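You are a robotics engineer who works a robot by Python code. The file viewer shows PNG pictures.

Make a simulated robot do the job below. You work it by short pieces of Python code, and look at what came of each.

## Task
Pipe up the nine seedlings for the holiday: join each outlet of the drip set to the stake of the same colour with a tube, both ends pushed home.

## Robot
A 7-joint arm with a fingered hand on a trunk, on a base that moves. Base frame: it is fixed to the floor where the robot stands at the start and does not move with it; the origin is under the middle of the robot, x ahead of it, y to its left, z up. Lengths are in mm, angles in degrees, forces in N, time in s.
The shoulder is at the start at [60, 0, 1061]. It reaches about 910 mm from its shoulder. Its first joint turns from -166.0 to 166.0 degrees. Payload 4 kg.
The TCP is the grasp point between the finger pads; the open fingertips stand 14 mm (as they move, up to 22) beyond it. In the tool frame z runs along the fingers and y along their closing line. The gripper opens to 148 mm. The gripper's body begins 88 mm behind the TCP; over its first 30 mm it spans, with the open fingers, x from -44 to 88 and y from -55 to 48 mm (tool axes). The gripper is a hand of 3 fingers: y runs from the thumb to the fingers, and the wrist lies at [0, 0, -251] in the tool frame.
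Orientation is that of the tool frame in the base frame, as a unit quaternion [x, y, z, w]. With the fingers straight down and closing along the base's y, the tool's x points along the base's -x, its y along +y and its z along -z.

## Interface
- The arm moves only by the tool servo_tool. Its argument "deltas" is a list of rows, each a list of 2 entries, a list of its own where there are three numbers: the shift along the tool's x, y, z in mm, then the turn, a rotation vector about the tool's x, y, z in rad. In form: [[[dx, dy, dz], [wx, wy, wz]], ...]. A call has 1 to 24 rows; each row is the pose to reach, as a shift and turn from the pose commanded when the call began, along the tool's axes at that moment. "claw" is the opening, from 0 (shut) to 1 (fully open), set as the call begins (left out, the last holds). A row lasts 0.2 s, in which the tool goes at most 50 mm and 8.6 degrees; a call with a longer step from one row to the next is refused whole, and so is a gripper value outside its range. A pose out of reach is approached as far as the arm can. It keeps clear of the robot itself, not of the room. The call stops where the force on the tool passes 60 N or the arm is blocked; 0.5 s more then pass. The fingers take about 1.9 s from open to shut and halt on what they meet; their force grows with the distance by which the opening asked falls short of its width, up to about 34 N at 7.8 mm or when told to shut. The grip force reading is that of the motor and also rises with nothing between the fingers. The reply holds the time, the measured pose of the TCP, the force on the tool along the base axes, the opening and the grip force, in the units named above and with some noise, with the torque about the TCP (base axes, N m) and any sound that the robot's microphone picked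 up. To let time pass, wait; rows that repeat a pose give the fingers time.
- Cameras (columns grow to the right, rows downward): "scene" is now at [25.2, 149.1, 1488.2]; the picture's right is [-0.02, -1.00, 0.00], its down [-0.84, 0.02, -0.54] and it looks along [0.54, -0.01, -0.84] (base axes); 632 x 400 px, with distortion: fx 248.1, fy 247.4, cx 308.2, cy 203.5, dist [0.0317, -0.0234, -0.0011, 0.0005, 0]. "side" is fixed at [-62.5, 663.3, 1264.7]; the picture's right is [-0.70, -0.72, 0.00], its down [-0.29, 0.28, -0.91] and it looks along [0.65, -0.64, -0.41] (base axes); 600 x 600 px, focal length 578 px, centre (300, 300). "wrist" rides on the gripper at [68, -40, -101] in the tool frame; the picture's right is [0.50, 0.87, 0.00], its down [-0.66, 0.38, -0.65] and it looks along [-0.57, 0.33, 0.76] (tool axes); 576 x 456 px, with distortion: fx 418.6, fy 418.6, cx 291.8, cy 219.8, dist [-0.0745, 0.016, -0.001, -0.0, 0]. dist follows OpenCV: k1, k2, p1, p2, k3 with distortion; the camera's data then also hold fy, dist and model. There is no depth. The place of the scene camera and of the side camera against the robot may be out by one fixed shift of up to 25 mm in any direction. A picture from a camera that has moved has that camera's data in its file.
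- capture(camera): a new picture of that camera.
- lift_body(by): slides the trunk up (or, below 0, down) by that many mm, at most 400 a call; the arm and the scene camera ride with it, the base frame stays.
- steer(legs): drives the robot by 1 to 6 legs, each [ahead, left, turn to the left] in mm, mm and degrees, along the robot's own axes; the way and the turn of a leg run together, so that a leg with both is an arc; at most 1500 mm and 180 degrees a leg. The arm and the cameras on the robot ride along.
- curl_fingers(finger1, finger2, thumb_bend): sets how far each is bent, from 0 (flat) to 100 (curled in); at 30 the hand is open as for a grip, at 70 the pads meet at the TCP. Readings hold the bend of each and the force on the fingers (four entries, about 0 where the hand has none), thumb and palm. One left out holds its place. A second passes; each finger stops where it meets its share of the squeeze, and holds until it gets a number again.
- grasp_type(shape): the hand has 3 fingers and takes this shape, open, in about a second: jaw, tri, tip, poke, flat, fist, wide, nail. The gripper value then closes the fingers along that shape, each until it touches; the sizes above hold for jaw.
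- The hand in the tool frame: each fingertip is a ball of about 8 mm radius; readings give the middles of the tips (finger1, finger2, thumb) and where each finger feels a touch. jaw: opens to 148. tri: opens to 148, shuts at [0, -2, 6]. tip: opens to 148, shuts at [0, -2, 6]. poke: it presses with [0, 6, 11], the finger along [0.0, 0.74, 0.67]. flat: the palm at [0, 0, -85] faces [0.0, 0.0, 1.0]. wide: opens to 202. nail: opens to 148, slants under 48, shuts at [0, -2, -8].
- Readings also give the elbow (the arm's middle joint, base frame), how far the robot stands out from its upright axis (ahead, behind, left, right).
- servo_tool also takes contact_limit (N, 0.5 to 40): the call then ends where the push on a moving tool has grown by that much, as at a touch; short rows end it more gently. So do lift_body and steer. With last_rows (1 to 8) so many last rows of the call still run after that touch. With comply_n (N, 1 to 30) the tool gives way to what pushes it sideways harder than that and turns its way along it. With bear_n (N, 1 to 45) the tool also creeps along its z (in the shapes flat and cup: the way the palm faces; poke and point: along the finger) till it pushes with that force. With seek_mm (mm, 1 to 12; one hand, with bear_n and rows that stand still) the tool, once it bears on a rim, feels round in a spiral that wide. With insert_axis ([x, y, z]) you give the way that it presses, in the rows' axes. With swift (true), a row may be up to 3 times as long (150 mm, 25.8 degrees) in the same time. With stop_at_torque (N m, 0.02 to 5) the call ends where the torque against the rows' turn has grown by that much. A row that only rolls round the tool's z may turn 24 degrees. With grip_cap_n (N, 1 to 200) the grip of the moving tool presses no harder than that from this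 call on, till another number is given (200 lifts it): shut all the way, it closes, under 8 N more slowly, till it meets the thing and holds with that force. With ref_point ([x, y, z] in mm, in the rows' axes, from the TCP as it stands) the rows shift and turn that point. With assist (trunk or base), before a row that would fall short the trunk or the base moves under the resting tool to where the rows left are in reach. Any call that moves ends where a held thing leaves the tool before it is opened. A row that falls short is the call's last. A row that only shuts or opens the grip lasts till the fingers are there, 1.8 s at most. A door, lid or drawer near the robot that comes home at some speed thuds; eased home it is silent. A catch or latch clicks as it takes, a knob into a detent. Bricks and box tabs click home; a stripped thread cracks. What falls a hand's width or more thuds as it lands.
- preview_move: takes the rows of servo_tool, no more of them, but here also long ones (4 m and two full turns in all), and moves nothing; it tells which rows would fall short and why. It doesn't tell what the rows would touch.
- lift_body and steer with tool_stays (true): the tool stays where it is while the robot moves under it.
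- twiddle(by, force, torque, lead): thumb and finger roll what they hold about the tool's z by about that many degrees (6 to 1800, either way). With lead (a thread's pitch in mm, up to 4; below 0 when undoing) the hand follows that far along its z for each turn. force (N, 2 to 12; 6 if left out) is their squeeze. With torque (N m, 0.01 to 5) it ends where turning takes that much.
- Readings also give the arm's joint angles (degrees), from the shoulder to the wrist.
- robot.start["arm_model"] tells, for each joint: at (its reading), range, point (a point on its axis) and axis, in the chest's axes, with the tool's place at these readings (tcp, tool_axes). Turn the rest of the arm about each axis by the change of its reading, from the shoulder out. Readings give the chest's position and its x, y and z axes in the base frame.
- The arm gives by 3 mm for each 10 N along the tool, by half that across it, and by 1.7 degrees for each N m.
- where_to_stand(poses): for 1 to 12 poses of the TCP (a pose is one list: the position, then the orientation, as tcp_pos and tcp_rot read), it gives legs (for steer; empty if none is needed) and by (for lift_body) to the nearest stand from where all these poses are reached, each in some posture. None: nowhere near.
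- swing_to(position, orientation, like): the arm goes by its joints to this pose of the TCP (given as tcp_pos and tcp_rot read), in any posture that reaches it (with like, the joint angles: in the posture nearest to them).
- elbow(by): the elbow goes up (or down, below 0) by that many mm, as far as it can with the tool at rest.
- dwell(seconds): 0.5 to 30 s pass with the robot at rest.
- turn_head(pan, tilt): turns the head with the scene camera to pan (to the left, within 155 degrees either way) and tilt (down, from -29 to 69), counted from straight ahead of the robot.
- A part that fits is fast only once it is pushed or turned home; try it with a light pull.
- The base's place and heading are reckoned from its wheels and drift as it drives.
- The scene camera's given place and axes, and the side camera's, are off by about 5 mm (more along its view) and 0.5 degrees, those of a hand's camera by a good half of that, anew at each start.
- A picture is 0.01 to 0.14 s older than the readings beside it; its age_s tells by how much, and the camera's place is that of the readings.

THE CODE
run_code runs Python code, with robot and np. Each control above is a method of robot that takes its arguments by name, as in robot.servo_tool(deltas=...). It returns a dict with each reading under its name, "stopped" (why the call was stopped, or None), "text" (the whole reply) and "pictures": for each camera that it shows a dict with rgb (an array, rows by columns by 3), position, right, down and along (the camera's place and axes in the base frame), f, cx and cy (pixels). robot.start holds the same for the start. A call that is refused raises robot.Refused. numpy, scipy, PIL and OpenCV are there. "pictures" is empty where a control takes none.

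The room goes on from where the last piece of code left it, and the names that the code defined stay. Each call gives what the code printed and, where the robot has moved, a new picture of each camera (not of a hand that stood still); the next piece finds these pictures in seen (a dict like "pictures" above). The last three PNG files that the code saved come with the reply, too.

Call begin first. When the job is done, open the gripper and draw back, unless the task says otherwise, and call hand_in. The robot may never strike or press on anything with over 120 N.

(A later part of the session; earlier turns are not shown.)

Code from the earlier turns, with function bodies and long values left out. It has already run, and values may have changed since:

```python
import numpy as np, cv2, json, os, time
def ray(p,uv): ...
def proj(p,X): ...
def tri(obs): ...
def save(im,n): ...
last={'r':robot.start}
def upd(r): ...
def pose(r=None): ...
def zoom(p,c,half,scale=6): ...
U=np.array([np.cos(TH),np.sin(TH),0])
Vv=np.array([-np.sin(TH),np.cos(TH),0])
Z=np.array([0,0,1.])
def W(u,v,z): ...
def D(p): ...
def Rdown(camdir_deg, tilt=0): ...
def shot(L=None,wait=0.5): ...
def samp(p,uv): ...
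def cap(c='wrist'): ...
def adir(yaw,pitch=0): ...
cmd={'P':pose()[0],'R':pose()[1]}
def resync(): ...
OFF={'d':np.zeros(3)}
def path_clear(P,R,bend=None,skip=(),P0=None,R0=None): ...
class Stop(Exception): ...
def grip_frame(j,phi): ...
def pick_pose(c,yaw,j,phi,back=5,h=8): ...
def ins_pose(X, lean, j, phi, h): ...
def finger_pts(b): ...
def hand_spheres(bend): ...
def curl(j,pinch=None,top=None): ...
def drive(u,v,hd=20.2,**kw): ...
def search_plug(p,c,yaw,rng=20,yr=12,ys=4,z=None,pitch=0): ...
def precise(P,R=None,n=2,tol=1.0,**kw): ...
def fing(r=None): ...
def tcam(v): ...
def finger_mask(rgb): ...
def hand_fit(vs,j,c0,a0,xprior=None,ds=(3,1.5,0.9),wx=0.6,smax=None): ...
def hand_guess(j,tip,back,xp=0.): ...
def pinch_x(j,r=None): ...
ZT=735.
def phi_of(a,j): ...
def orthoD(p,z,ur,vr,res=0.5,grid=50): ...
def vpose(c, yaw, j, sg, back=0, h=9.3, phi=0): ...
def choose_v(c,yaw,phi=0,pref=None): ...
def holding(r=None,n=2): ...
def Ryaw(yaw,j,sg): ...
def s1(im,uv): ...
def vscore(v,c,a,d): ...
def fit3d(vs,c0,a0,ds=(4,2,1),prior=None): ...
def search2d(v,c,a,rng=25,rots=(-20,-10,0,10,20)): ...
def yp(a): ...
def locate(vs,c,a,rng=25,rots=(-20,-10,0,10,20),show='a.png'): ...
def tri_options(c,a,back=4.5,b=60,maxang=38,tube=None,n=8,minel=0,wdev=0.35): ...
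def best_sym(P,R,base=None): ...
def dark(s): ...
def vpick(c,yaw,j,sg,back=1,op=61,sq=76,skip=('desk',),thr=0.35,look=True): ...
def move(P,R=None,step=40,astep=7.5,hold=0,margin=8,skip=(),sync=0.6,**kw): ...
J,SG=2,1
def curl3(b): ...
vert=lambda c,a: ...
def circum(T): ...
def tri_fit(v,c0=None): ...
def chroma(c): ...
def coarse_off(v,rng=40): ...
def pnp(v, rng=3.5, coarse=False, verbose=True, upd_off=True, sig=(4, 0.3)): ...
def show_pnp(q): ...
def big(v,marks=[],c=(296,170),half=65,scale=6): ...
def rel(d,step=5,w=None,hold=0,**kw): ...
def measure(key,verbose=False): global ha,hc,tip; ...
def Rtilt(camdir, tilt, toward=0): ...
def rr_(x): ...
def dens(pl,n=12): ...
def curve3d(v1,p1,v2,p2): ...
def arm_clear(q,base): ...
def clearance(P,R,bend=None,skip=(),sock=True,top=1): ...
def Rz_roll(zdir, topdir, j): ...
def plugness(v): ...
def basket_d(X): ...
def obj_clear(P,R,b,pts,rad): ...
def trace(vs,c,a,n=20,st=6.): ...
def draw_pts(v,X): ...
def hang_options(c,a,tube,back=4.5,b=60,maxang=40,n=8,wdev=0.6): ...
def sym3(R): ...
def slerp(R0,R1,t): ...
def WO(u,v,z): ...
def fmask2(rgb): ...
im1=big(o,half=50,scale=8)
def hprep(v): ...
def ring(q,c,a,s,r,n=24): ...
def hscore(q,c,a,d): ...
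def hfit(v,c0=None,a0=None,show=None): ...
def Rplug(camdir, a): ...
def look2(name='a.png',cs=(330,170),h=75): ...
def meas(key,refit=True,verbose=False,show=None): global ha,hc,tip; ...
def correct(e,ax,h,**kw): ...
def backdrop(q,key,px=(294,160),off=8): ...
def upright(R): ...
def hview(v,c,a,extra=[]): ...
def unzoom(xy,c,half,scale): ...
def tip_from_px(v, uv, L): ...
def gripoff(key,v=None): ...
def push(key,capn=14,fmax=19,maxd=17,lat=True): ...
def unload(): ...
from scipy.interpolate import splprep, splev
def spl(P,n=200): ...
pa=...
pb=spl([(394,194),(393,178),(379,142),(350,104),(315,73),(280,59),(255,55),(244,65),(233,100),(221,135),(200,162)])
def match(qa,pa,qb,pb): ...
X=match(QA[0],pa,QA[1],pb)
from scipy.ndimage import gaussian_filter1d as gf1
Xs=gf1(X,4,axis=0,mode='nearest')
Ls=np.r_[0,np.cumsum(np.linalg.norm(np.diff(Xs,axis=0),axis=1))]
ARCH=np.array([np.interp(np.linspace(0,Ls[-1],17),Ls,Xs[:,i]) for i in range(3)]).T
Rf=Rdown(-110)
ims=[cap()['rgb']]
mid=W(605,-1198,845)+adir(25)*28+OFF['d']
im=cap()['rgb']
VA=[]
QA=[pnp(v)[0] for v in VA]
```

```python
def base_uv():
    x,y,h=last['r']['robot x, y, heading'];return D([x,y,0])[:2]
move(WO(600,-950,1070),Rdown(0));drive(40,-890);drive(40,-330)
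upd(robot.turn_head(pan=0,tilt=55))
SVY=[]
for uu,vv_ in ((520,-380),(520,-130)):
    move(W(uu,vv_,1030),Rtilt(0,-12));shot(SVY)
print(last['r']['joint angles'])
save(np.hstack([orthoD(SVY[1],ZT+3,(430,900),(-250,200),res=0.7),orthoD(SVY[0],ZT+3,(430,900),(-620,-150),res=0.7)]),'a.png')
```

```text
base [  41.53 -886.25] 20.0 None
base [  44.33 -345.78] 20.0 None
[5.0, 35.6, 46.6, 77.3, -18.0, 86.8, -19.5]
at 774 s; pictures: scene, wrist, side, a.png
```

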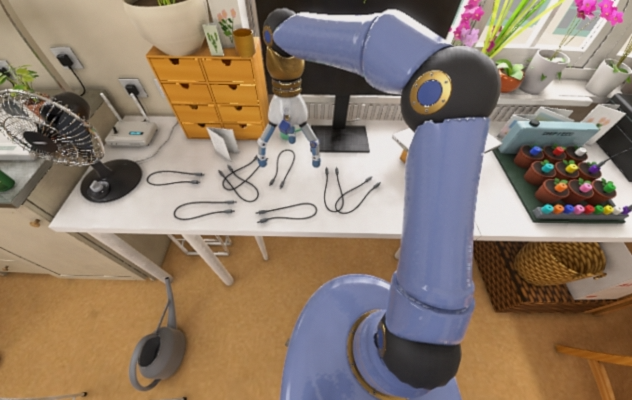

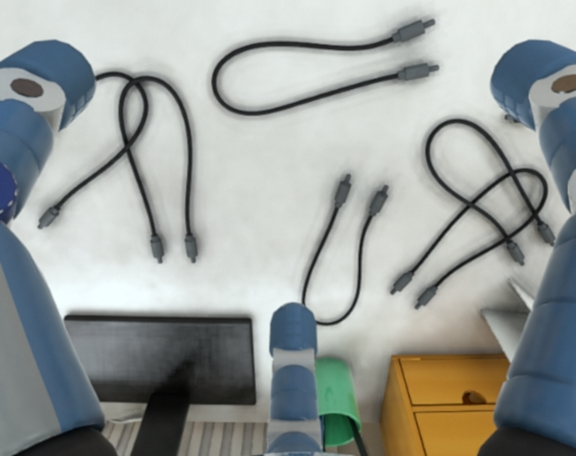

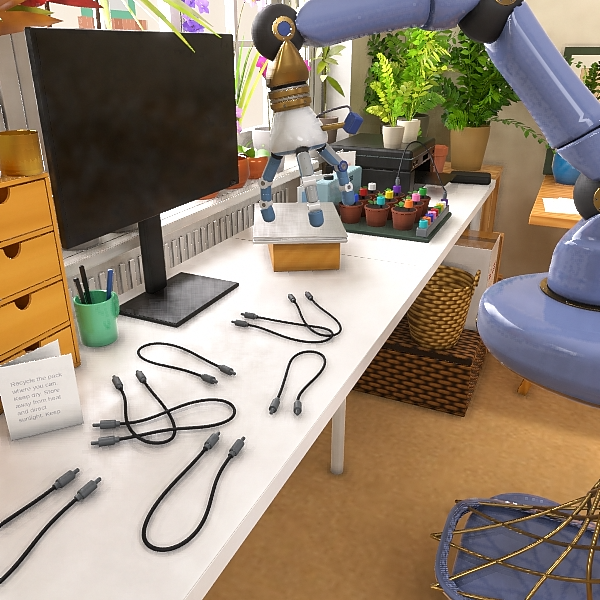

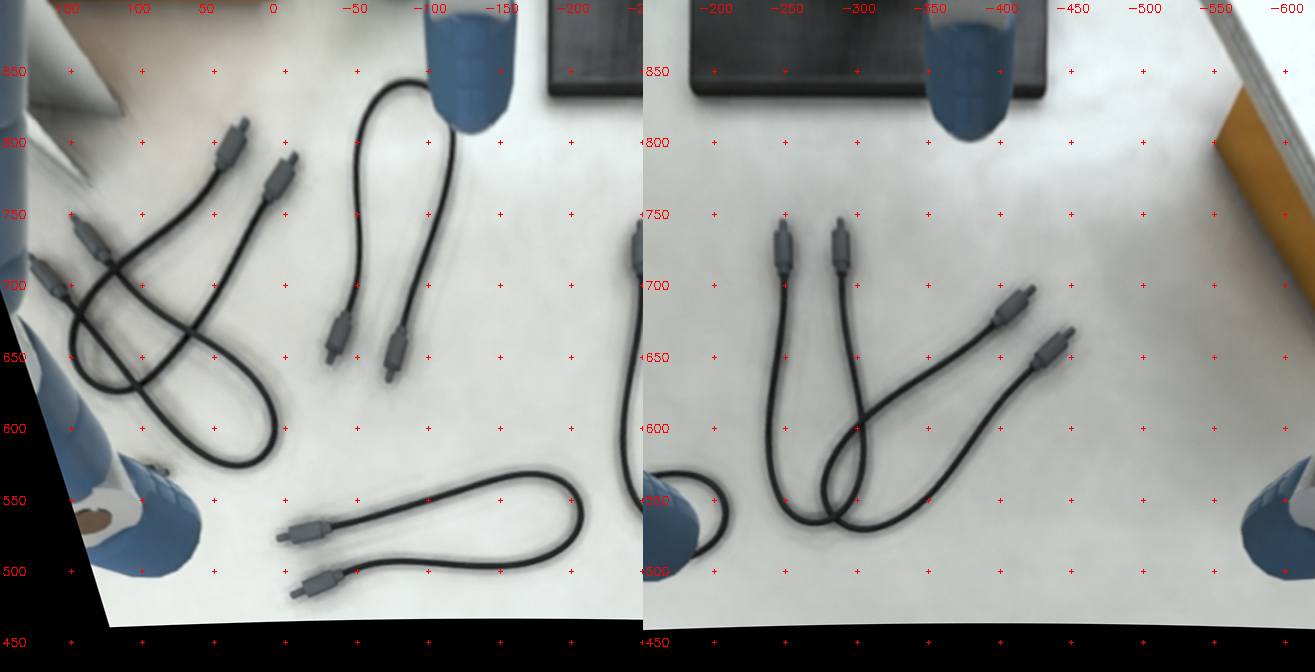

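```python
f=search_plug(SVY[1],W(492,-23,ZT+6),110,rng=10);print(D(f[0]),f[1:])
cB,yB=f[0],f[1]
drive(-10,-200)
for o in choose_v(cB,yB): print(o)
```

```text
[491.77 -24.75 741.  ] (np.float64(113.68400477415253), np.float64(0.0), np.float64(0.7957072257995605))
base [ -15.35 -195.21] 20.0 None
(0, 1, 13, -6, (226.5, 'card', 'f1_0'), array([-13.,  48.,  13., 100., -18.,  34., -17.]), np.float64(0.0))
(0, -1, 174, 174, (190.9, 'card', 'cam'), array([  17.,   64.,   54.,  100.,  -65.,   53., -168.]), np.float64(0.0))
(1, 1, 114, 114, (226.5, 'card', 'f2_0'), array([  -0.,   52.,   30.,  100.,  -39.,   39., -121.]), np.float64(0.0))
(1, -1, 67, -66, (227.5, 'card', 'f0_0'), array([-15.,  48.,   8., 100., -11.,  33.,  36.]), np.float64(0.0))
(2, 1, 126, -126, (196.1, 'card', 'cam'), array([-23.,  48.,  -0., 100.,   0.,  33.,  89.]), np.float64(0.0))
(2, -1, 55, 54, (227.5, 'card', 'f1_0'), array([ -7.,  49.,  18., 100., -24.,  35., -74.]), np.float64(0.0))
at 776 s; pictures: scene, wrist, side
```

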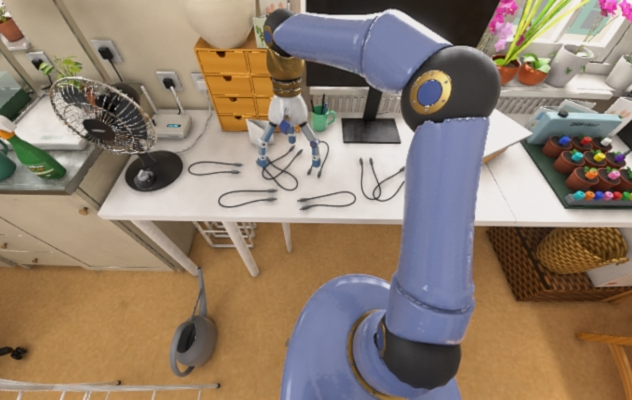

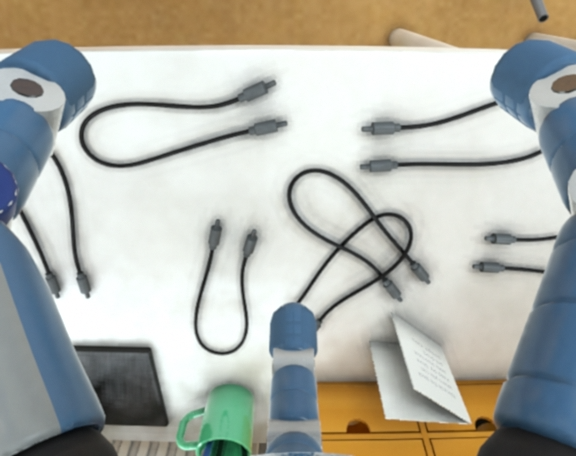

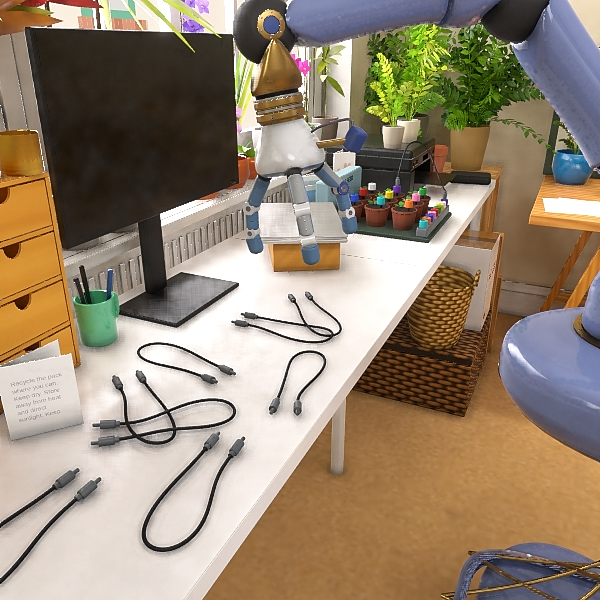

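```python
def edge_u(v,vr,u0=451,rng=30):
    us=np.arange(u0-rng,u0+rng,0.25);out=[];fm=cv2.dilate(finger_mask(v['rgb']),np.ones((15,15),'u1')).astype('f4')
    for vv_ in np.linspace(vr[0],vr[1],25):
        uv=proj(v,us[:,None]*U+vv_*Vv+ZT*Z)
        if (uv<3).any() or (uv[:,0]>572).any() or (uv[:,1]>452).any() or s1(fm,uv).max()>0: continue
        b=samp(v,uv)[:,2];g=gf1(b,3,order=1);hi=np.percentile(b[-40:],50)
        if hi<110: continue
        k=np.where(b<hi-0.3*(hi-b[:30].mean()))[0]
        k=k[k<len(us)-30]
        if len(k): out.append((vv_,us[k[0]+np.argmax(np.diff(np.r_[k,999])>1) if False else k[np.argmax(np.diff(np.r_[k,9999])>8)]]))
    out=np.array(out);return out
v=cap();E=edge_u(v,(-200,250));print(E.T.round(1))
f=search_plug(v,cB,yB,rng=18);print(D(f[0]),f[1:]);cB,yB=f[0],f[1]
jj,sg=0,1
cB,yB,Rp=vpick(cB,yB,jj,sg,op=62,sq=75)
move(cmd['P']-U*8,Ryaw(yB+40,jj,sg),step=8,skip=['desk']);fing()
```

```text
[[-162.5 -143.8 -125.  -106.2  -87.5  -68.8  -50.   -31.2  -12.5    6.2   25.    43.8   62.5   81.2  100.   118.8  137.5  156.2  175. ]
 [ 454.8  455.   454.   453.2  453.5  453.5  453.5  453.   453.2  453.8  454.2  454.2  454.   454.2  454.2  454.2  454.   453.5  454.8]]
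[493.6  -27.05 741.  ] (np.float64(113.39927971469989), np.float64(0.0), np.float64(0.7714243531227112))
plug [493.91 -28.01 741.  ] [111.22   0.     0.56] shift [ 0.31 -0.97  0.  ]
touch dz 0.0
  bend [100.0, 60.0, 79.0] tips [[-18.2, -10.6, -45.7], [-23.8, 13.5, 4.8], [-0.3, 8.0, -8.1]] touch None ff [0.1, 0.1, 0.0, 0.0, 0.1, 0.0] F [-0.4, 0.3, 0.4] gf 0.1
Traceback (most recent call last):
  File "code126", line 15, in <module>
    cB,yB,Rp=vpick(cB,yB,jj,sg,op=62,sq=75)
             ~~~~~^^^^^^^^^^^^^^^^^^^^^^^^^
  File "code51", line 20, in vpick
    if not holding(): raise Stop('not held')
                      ^^^^^^^^^^^^^^^^^^^^^^
Stop: not held
at 790 s; pictures: scene, wrist, side, a.png
```

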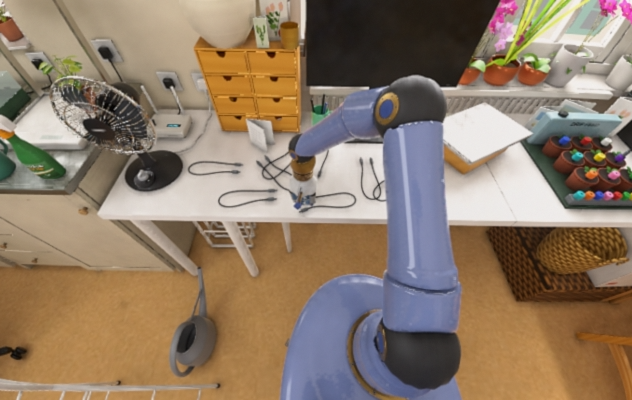

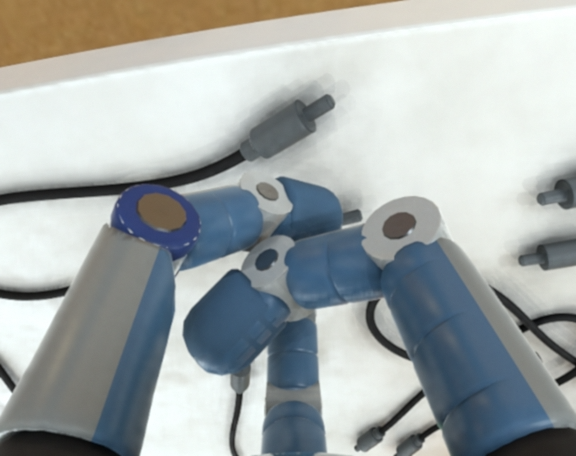

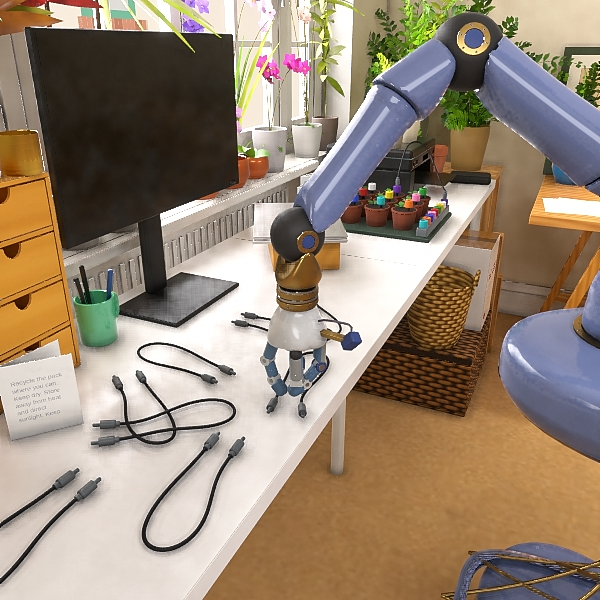

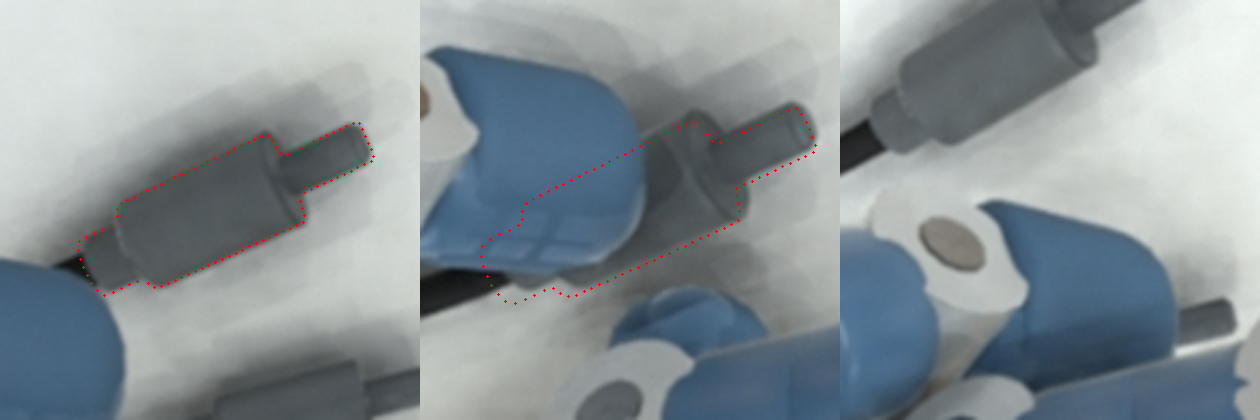

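```python
move(cmd['P']+Z*50);curl3(50)
jj,sg=2,-1
cB,yB,Rp=vpick(cB,yB,jj,sg,op=62,sq=75)
move(cmd['P']-U*8,Ryaw(yB+40,jj,sg),step=8,skip=['desk']);fing()
```

```text
plug [484.3  -23.59 741.  ] [115.54   0.     0.69] shift [-9.3   3.46  0.  ]
touch dz 5.4
  bend [77.0, 62.0, 93.0] tips [[-1.6, 14.3, -14.1], [-20.4, 10.5, 6.7], [0.3, 9.2, -0.7]] touch None ff [0.1, 0.1, 0.0, 0.0, 0.0, 0.1] F [0.4, -0.3, 1.4] gf 0.0
Traceback (most recent call last):
  File "code127", line 3, in <module>
    cB,yB,Rp=vpick(cB,yB,jj,sg,op=62,sq=75)
             ~~~~~^^^^^^^^^^^^^^^^^^^^^^^^^
  File "code51", line 17, in vpick
    if dz>3: fing();save(np.hstack(im),'a.png');raise Stop('early touch')
                                                ^^^^^^^^^^^^^^^^^^^^^^^^^
Stop: early touch
at 802 s; pictures: scene, wrist, side, a.png
```

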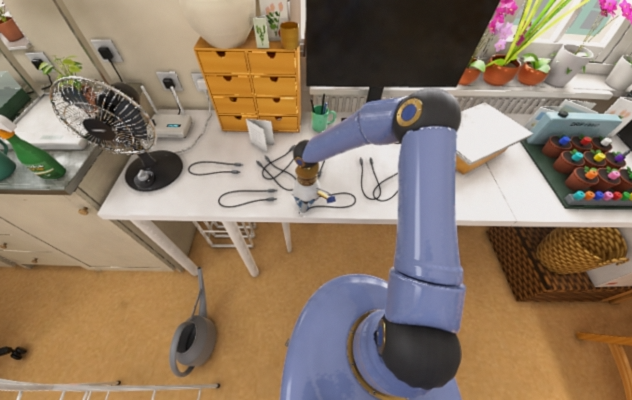

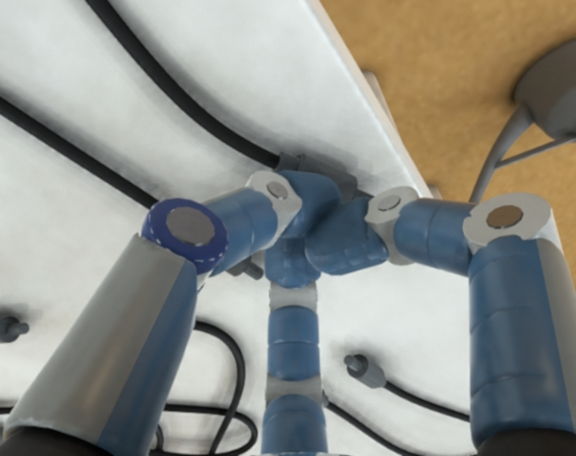

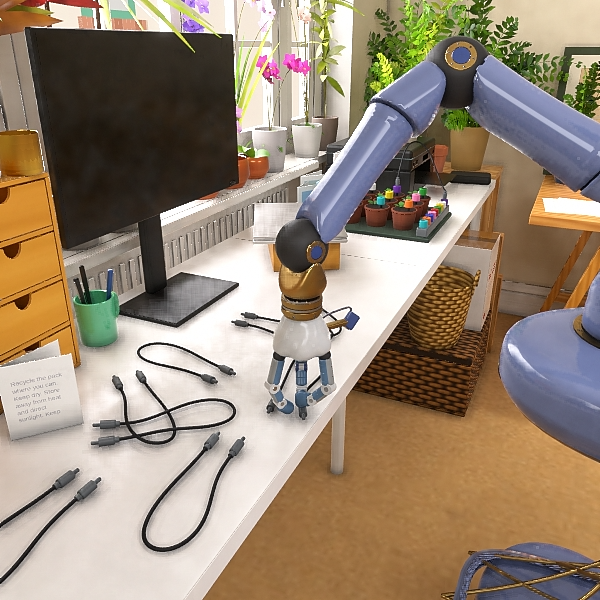

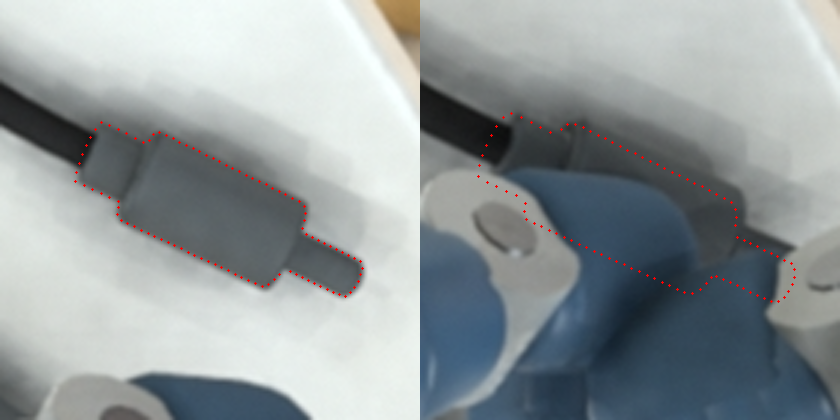

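```python
def setb(b,tol=1.6,n=4):
    for i in range(n):
        upd(robot.curl_fingers(finger1=b[0],finger2=b[1],thumb_bend=b[2]))
        if np.abs(np.array(last['r']['bend'])-b).max()<=tol: return True
    print('setb off',b,last['r']['bend']);return False
move(cmd['P']+Z*60,skip=['desk'],margin=None)
setb([77,50,45]);fing();setb([45,45,45]);fing();setb([45,45,100]);fing();setb([62,62,100]);fing()
cB,yB,Rp=vpick(cB+W(-9,3.5,0),115.5,jj,sg,op=62,sq=75)
move(cmd['P']-U*8,Ryaw(yB+40,jj,sg),step=8,skip=['desk']);fing()
```

```text
bend [77.0, 50.0, 45.0] tips [[-3.7, -2.1, -4.5], [-38.0, 22.4, 5.5], [0.5, -54.3, 5.9]] touch None ff [0.0, 0.0, 0.0, 0.0, 0.0, 0.0] F [0.5, -0.1, -0.4] gf 0.0
  bend [45.0, 45.0, 45.0] tips [[46.0, 27.1, 6.2], [-47.4, 27.3, 5.7], [0.5, -54.3, 5.9]] touch None ff [0.0, 0.1, 0.0, 0.0, 0.0, 0.1] F [0.1, -0.2, 0.9] gf 0.1
  bend [45.0, 45.0, 100.0] tips [[46.0, 27.1, 6.2], [-47.4, 27.3, 5.7], [0.0, 26.7, -31.7]] touch None ff [0.0, 0.1, 0.1, 0.0, 0.0, 0.1] F [-0.2, 0.3, -0.5] gf 0.0
  bend [62.0, 62.0, 99.0] tips [[19.7, 11.7, 6.2], [-19.7, 10.4, 6.1], [-0.4, 27.2, -38.3]] touch None ff [0.0, 0.0, 0.0, 0.1, 0.0, 0.0] F [-0.3, -0.3, -0.5] gf 0.1
plug [484.77 -23.67 741.  ] [115.47   0.     0.65] shift [ 0.17 -0.12  0.  ]
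touch dz -0.2
  bend [66.0, 68.0, 100.0] tips [[13.7, 6.1, 5.5], [-10.0, 3.9, 7.1], [-0.4, 27.4, -40.6]] touch [[8.9, 5.8, 6.6], [-4.5, 4.2, 7.4], None] ff [4.1, 4.2, 0.0, 0.0, 0.0, 0.0] F [-0.3, 0.5, 0.2] gf 4.2
  bend [66.0, 68.0, 100.0] tips [[13.7, 6.1, 5.5], [-10.0, 3.9, 7.1], [-0.4, 27.4, -40.6]] touch [[8.2, 6.0, 6.9], [-3.3, 3.7, 7.8], None] ff [4.1, 4.1, 0.0, 0.0, 0.0, 0.0] F [-1.0, -0.6, -0.7] gf 4.6
at 827 s; pictures: scene, wrist, side, a.png
```

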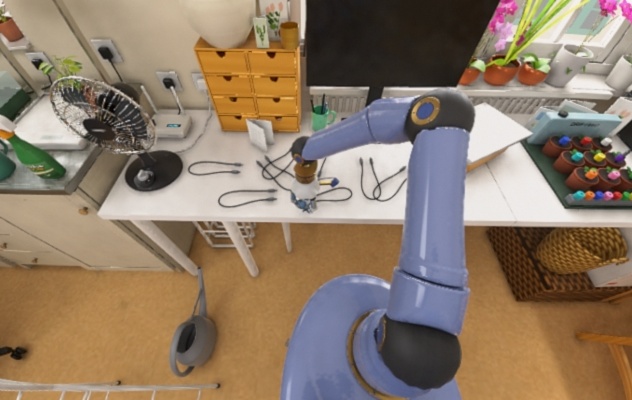

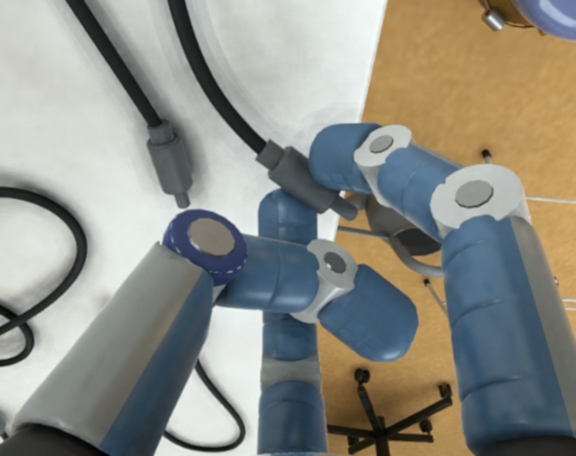

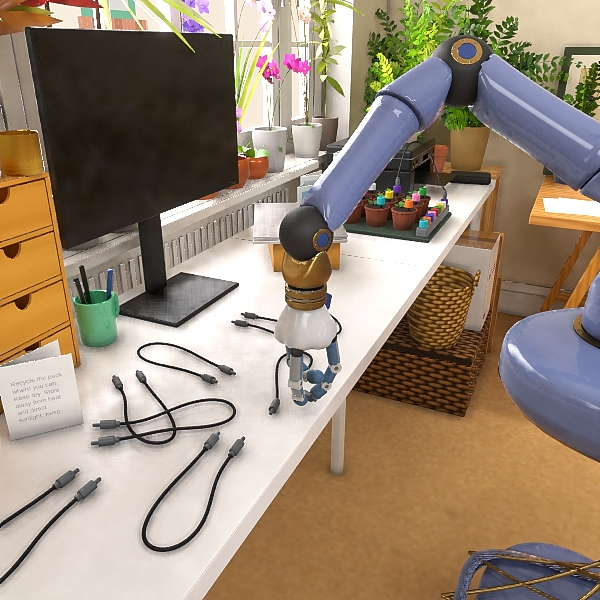

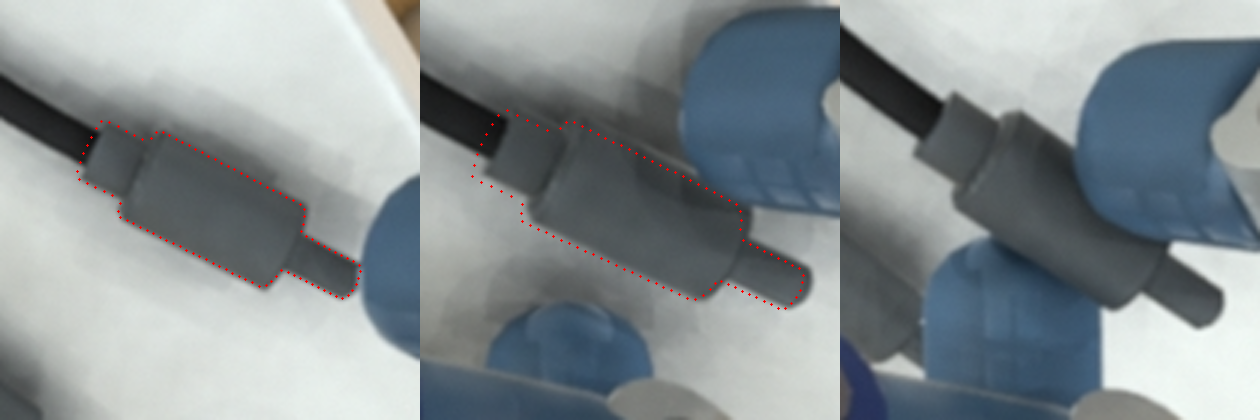

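```python
def putdown(c,yaw,j=2,sg=-1,back=1):
    P,R=vpose(c,yaw,j,sg,back);move(P+Z*12,R,step=12,skip=['desk']);move(P+Z*0.5,R,step=3,skip=['desk'],contact_limit=3)
    curl(j,62);move(cmd['P']+Z*45,R,step=10,skip=['desk'])
putdown(W(492,-48,741),135)
move(W(520,-120,900),Ryaw(135,2,-1));v=shot()
save(orthoD(v,ZT+3,(430,760),(-320,100),res=0.6),'a.png')
```

```text
at 838 s; pictures: scene, wrist, side, a.png
```

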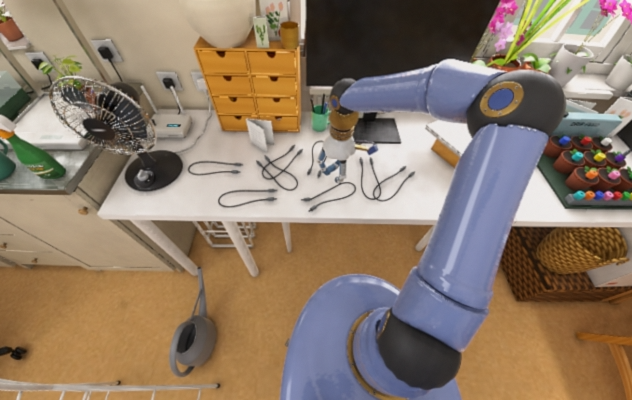

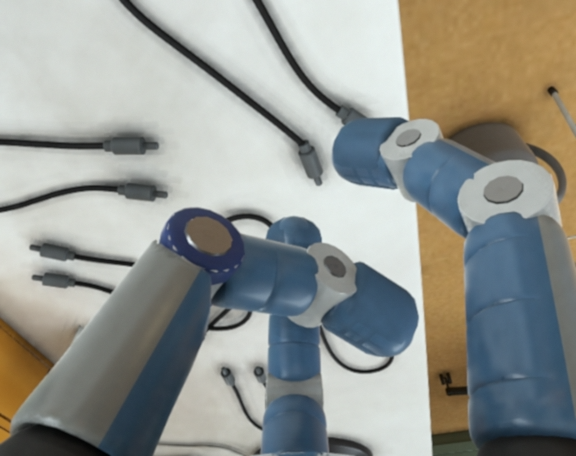

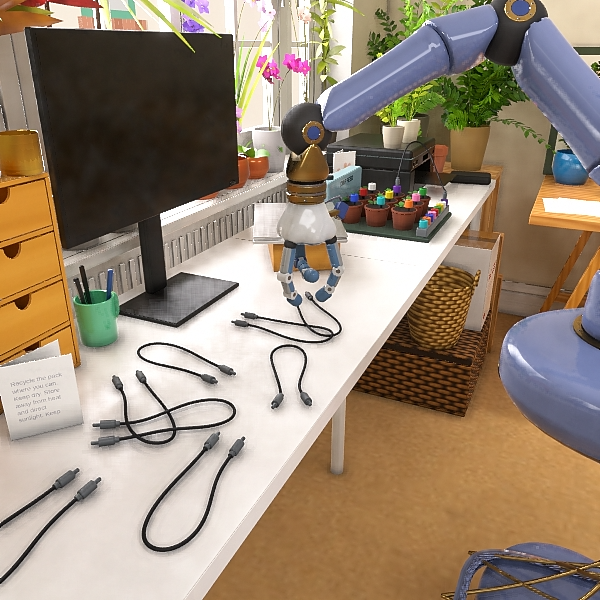

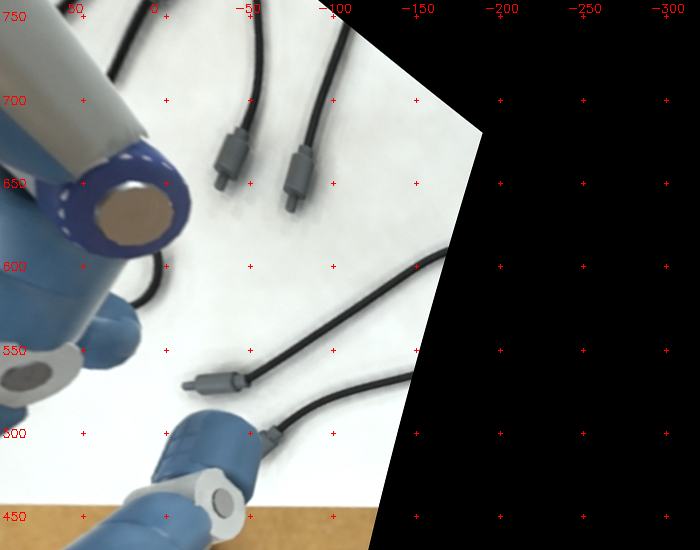

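```python
drive(70,-200)
def survey(u,v,z=960,cd=0,ur=(430,860),half=220,res=0.7,name='a.png',tilt=-12):
    move(W(u,v,z),Rtilt(cd,tilt));p=shot()
    if name: save(orthoD(p,ZT+3,ur,(v-half,v+half),res=res),name)
    return p
setb([45,45,100]);setb([35,35,35])
v=survey(540,-130)
```

```text
base [  75.67 -201.52] 20.1 None
at 848 s; pictures: scene, wrist, side, a.png
```

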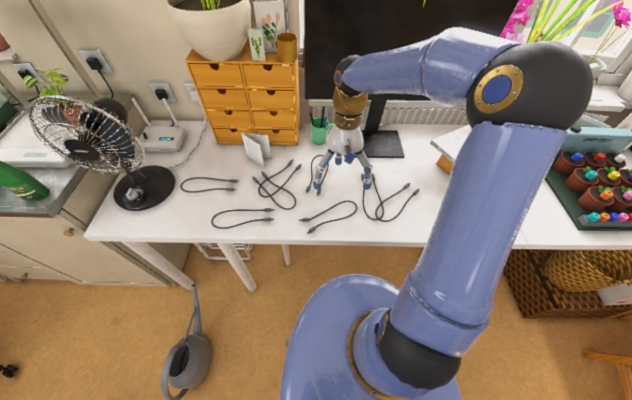

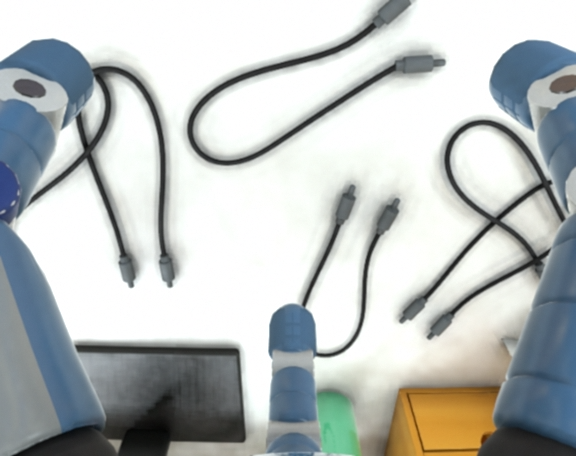

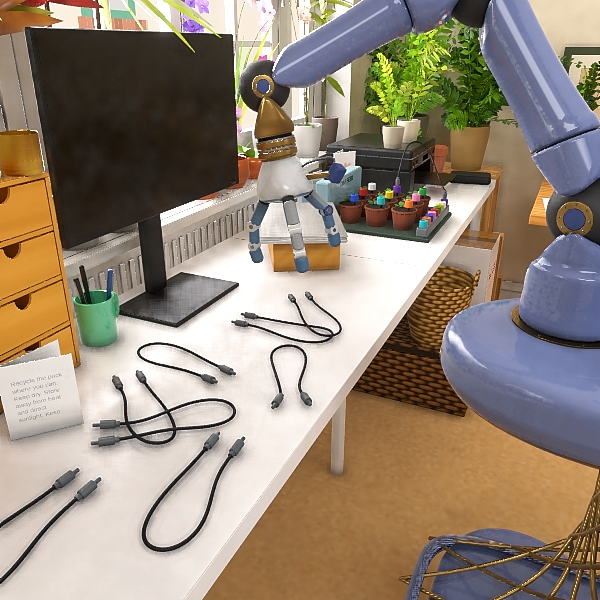

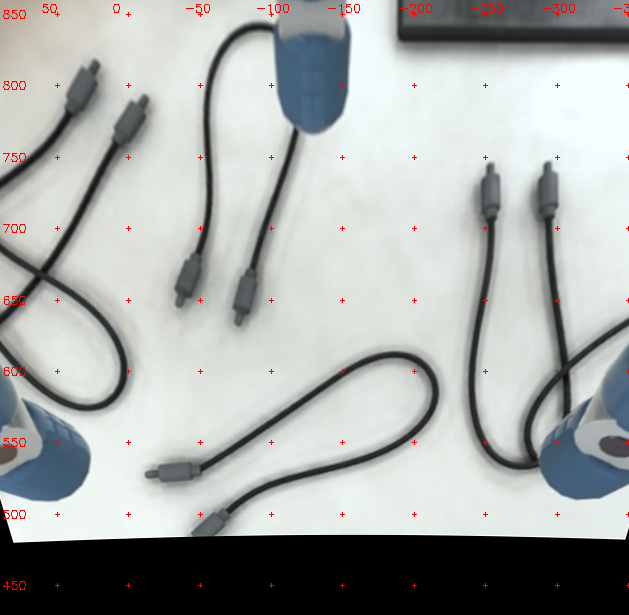

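```python
def hook(path,cd=0,step=12):
    setb([69,69,69]);R=Rdown(cd);p0=path[0]
    move(W(p0[0],p0[1],800),R);precise(W(p0[0],p0[1],762),R,skip=['desk'])
    move(W(p0[0],p0[1],744),R,step=1.5,contact_limit=2,skip=['desk']);z=pose()[0][2];print('touch z',z)
    if z>753: move(cmd['P']+Z*40,skip=['desk'],margin=None);raise Stop('early touch')
    for p in path[1:]:
        Pn=W(p[0],p[1],cmd['P'][2]);c=path_clear(Pn,R,skip=['desk'])
        if c[0]<8: print('clear',c);break
        r=rel(Pn-cmd['P'],step=step,bear_n=1.5)
        if r['stopped']: print(r['stopped'])
    move(cmd['P']+Z*60,R,step=15,skip=['desk'],margin=None)
hook([(580,-182),(650,-180),(740,-180)])
setb([35,35,35]);v=survey(560,-150)
```

```text
touch z 749.6
at 868 s; pictures: scene, wrist, side, a.png
```

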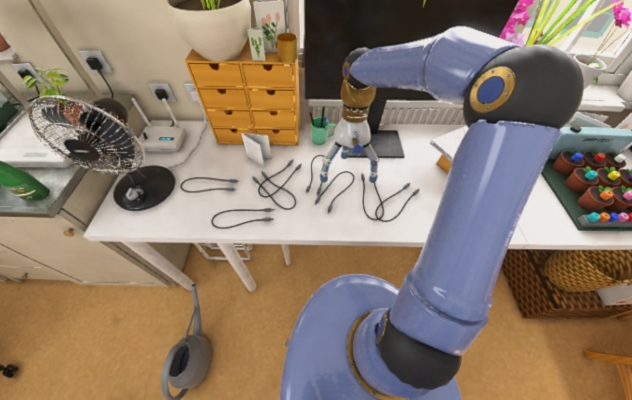

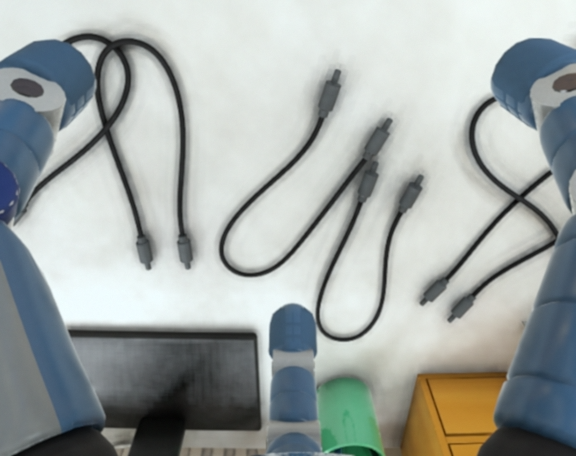

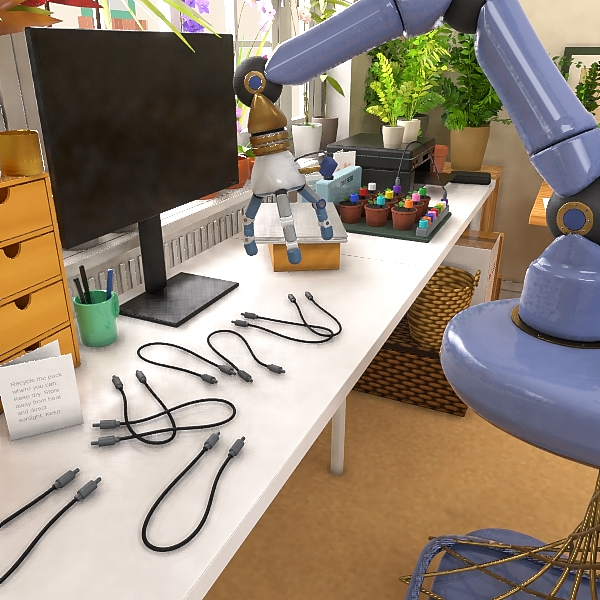

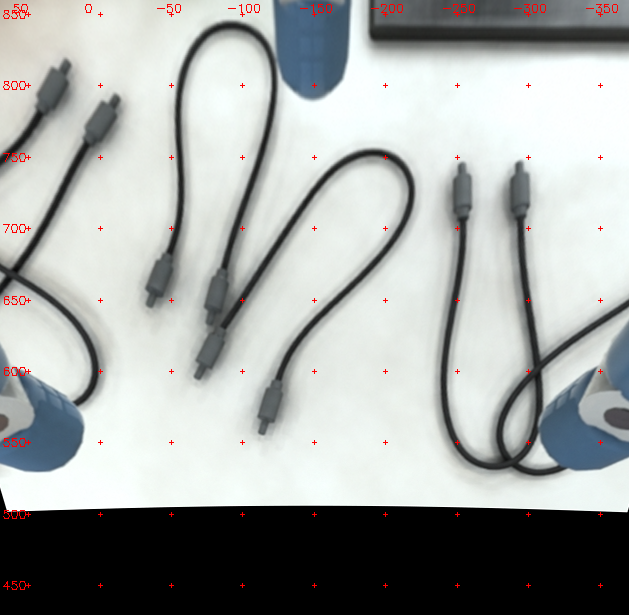

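```python
def pinch(c,yaw,sg=None,op=62):
    global SG
    if sg is None:
        o=[x for x in choose_v(c,yaw) if x[0]==2];print(o);sg=min(o,key=lambda x:abs(x[5][6]))[1]
    SG=sg
    if last['r']['bend'][2]<95: setb([45,45,45]);setb([45,45,100])
    setb([op,op,100])
    return vpick(c,yaw,2,sg,op=op,sq=75)
def drag(path,z=762,step=14):
    for p in path:
        c=W(p[0],p[1],741);P,R=vpose(c,p[2],2,SG,1);P[2]=z;move(P,R,step=step,skip=['desk'])
        if not holding(): raise Stop('lost')
f=search_plug(v,W(613,-77,741),152,rng=8);print(D(f[0]),f[1:])
cB,yB,Rp=pinch(f[0],f[1],sg=-1)
drag([(545,-20,150),(490,-20,175),(440,-35,185)])
fing();s1_=cap('scene');s2_=cap('side');v=cap()
save(np.hstack([zoom(s1_,proj(s1_,W(540,-70,735)),70,5),zoom(s2_,proj(s2_,W(540,-70,735)),87.5 and 70,5)]),'b.png')
```

```text
[613.3  -77.57 741.  ] (np.float64(153.61174976640004), np.float64(0.0), np.float64(0.7062996029853821))
plug [614.08 -76.47 741.  ] [153.54   0.     0.56] shift [0.78 1.1  0.  ]
touch dz 0.2
  bend [66.0, 69.0, 100.0] tips [[15.1, 6.5, 5.9], [-8.9, 3.2, 6.9], [1.1, 26.8, -40.3]] touch [[10.4, 4.7, 7.2], [-2.9, 4.6, 8.3], None] ff [3.5, 3.3, 0.0, 0.0, 0.0, 0.0] F [0.2, -0.4, 0.2] gf 3.2
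  bend [66.0, 69.0, 100.0] tips [[14.5, 5.0, 6.3], [-8.4, 3.4, 7.4], [1.1, 26.8, -40.3]] touch [[9.4, 3.9, 7.0], [-2.8, 3.8, 8.6], None] ff [3.5, 3.4, 0.0, 0.0, 0.1, 0.0] F [0.2, 0.1, -0.3] gf 3.3
at 895 s; pictures: scene, wrist, side, a.png, b.png
```

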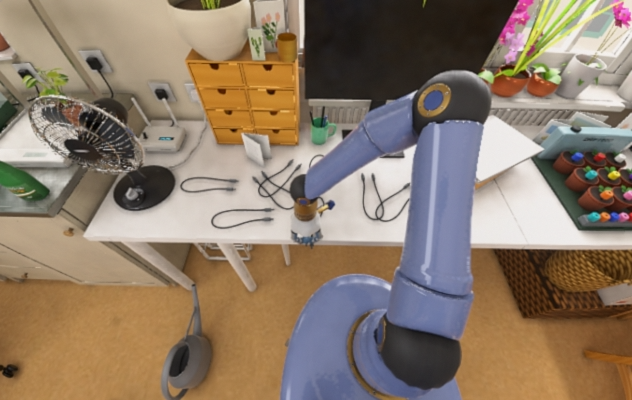

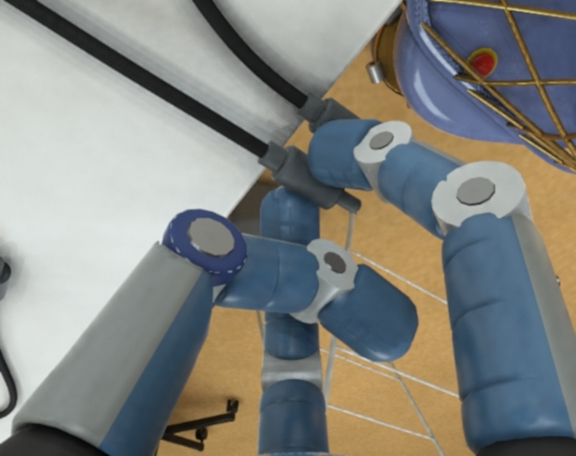

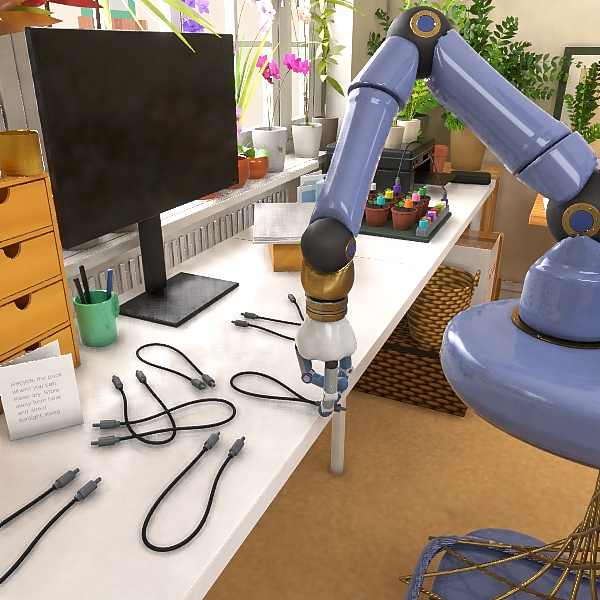

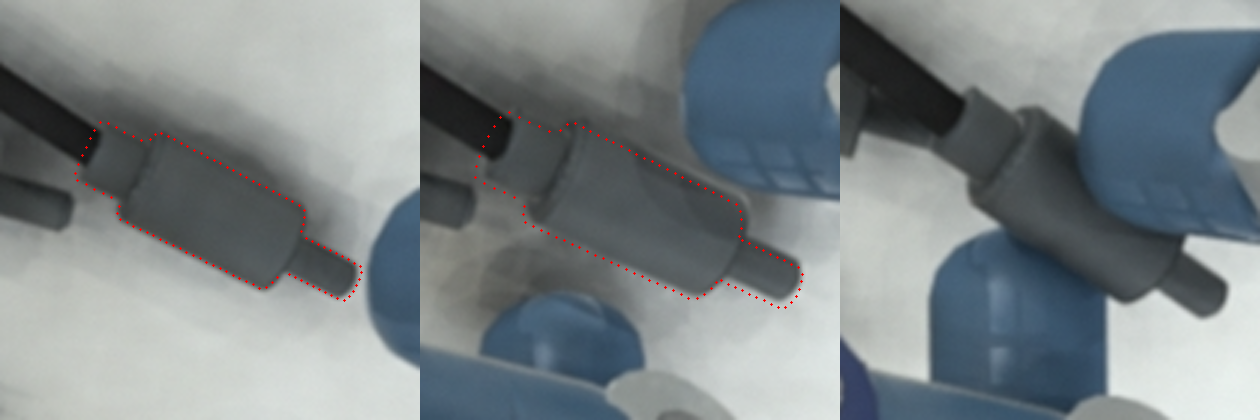

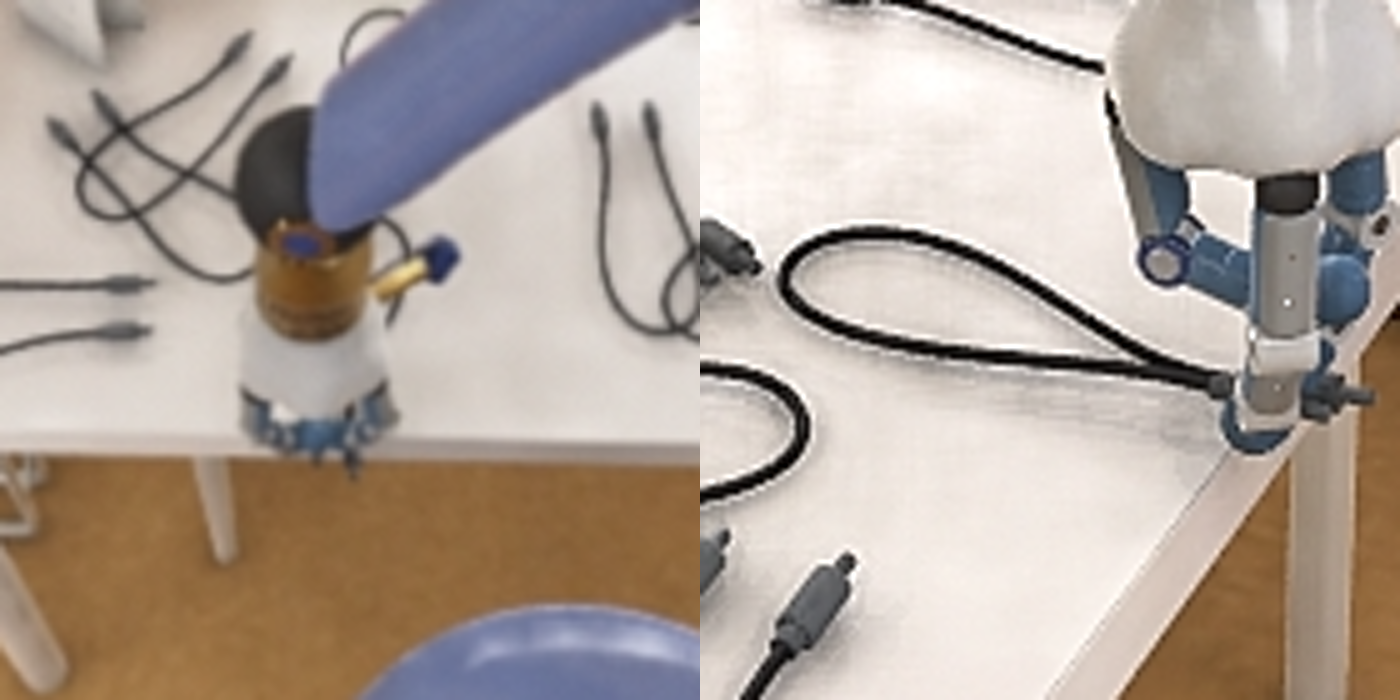

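```python
def side_ortho(ur,vr,res=0.8):
    s=cap('side');s=dict(s);s['position']=s['position']+SIDEOFF;return orthoD(s,ZT+4,ur,vr,res=res)
SIDEOFF=np.zeros(3)
drag([(475,-80,205),(510,-140,235),(525,-200,250)],z=757,step=16)
im1=side_ortho((380,760),(-330,70))
drag([(480,-175,220),(440,-145,200),(420,-128,195)],z=757,step=16)
fing();save(np.hstack([im1,side_ortho((380,760),(-330,70))]),'b.png')
```

```text
>> ['out of reach, approached as far as the arm can: row 2 (row 2: joint 7 at its end (1 is at the shoulder); short by 4.0 mm and 1.0 degrees)']
  move: stopped None err 34.1 8.5
[48.6, 76.6, 74.1, 120.0, -85.7, 69.5, -173.0]
Traceback (most recent call last):
  File "code133", line 4, in <module>
    drag([(475,-80,205),(510,-140,235),(525,-200,250)],z=757,step=16)
    ~~~~^^^^^^^^^^^^^^^^^^^^^^^^^^^^^^^^^^^^^^^^^^^^^^^^^^^^^^^^^^^^^
  File "code132", line 11, in drag
    c=W(p[0],p[1],741);P,R=vpose(c,p[2],2,SG,1);P[2]=z;move(P,R,step=step,skip=['desk'])
                                                       ~~~~^^^^^^^^^^^^^^^^^^^^^^^^^^^^^
  File "code51", line 42, in move
    if r['stopped'] or e>15 or ea>5: print(r['joint angles']);raise Stop('move failed')
                                                              ^^^^^^^^^^^^^^^^^^^^^^^^^
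Stop: move failed
at 901 s; pictures: scene, wrist, side
```

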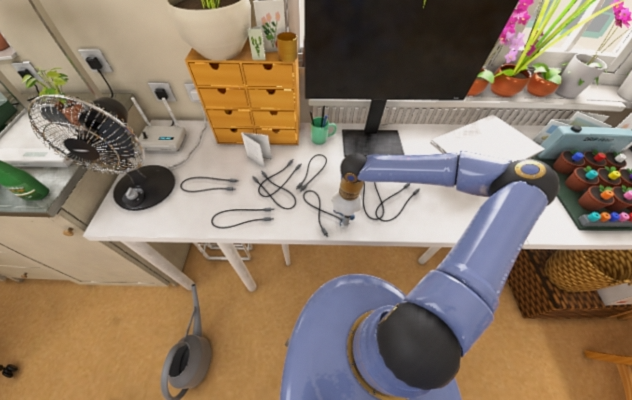

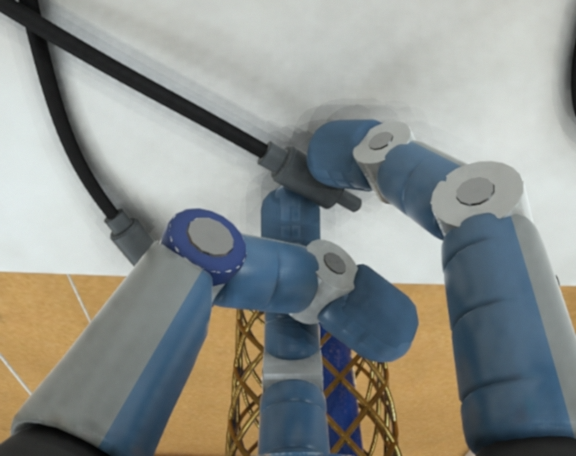

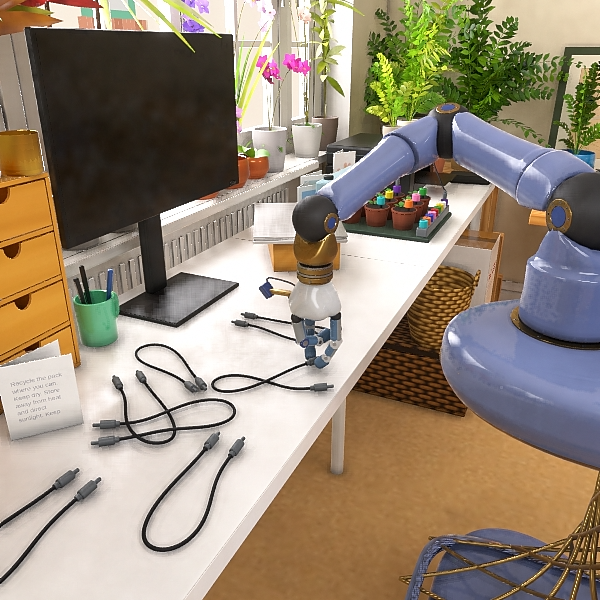

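```python
resync()
drag([(545,-185,205),(590,-190,205)],z=759,step=18)
im1=side_ortho((380,760),(-330,70))
drag([(500,-140,195),(450,-95,190),(420,-70,188)],z=759,step=18)
fing();print(last['r']['joint angles']);save(np.hstack([im1,side_ortho((380,760),(-330,70))]),'b.png')
```

```text
bend [66.0, 69.0, 100.0] tips [[14.5, 5.0, 6.3], [-7.8, 3.6, 7.1], [1.1, 26.8, -40.3]] touch [[9.5, 5.3, 8.1], [-3.5, 4.3, 7.8], None] ff [3.0, 3.2, 0.0, 0.0, 0.0, 0.1] F [-0.1, -0.3, -0.4] gf 3.7
[36.3, 74.8, 73.7, 133.5, -89.8, 67.7, -93.4]
at 909 s; pictures: scene, wrist, side, b.png
```

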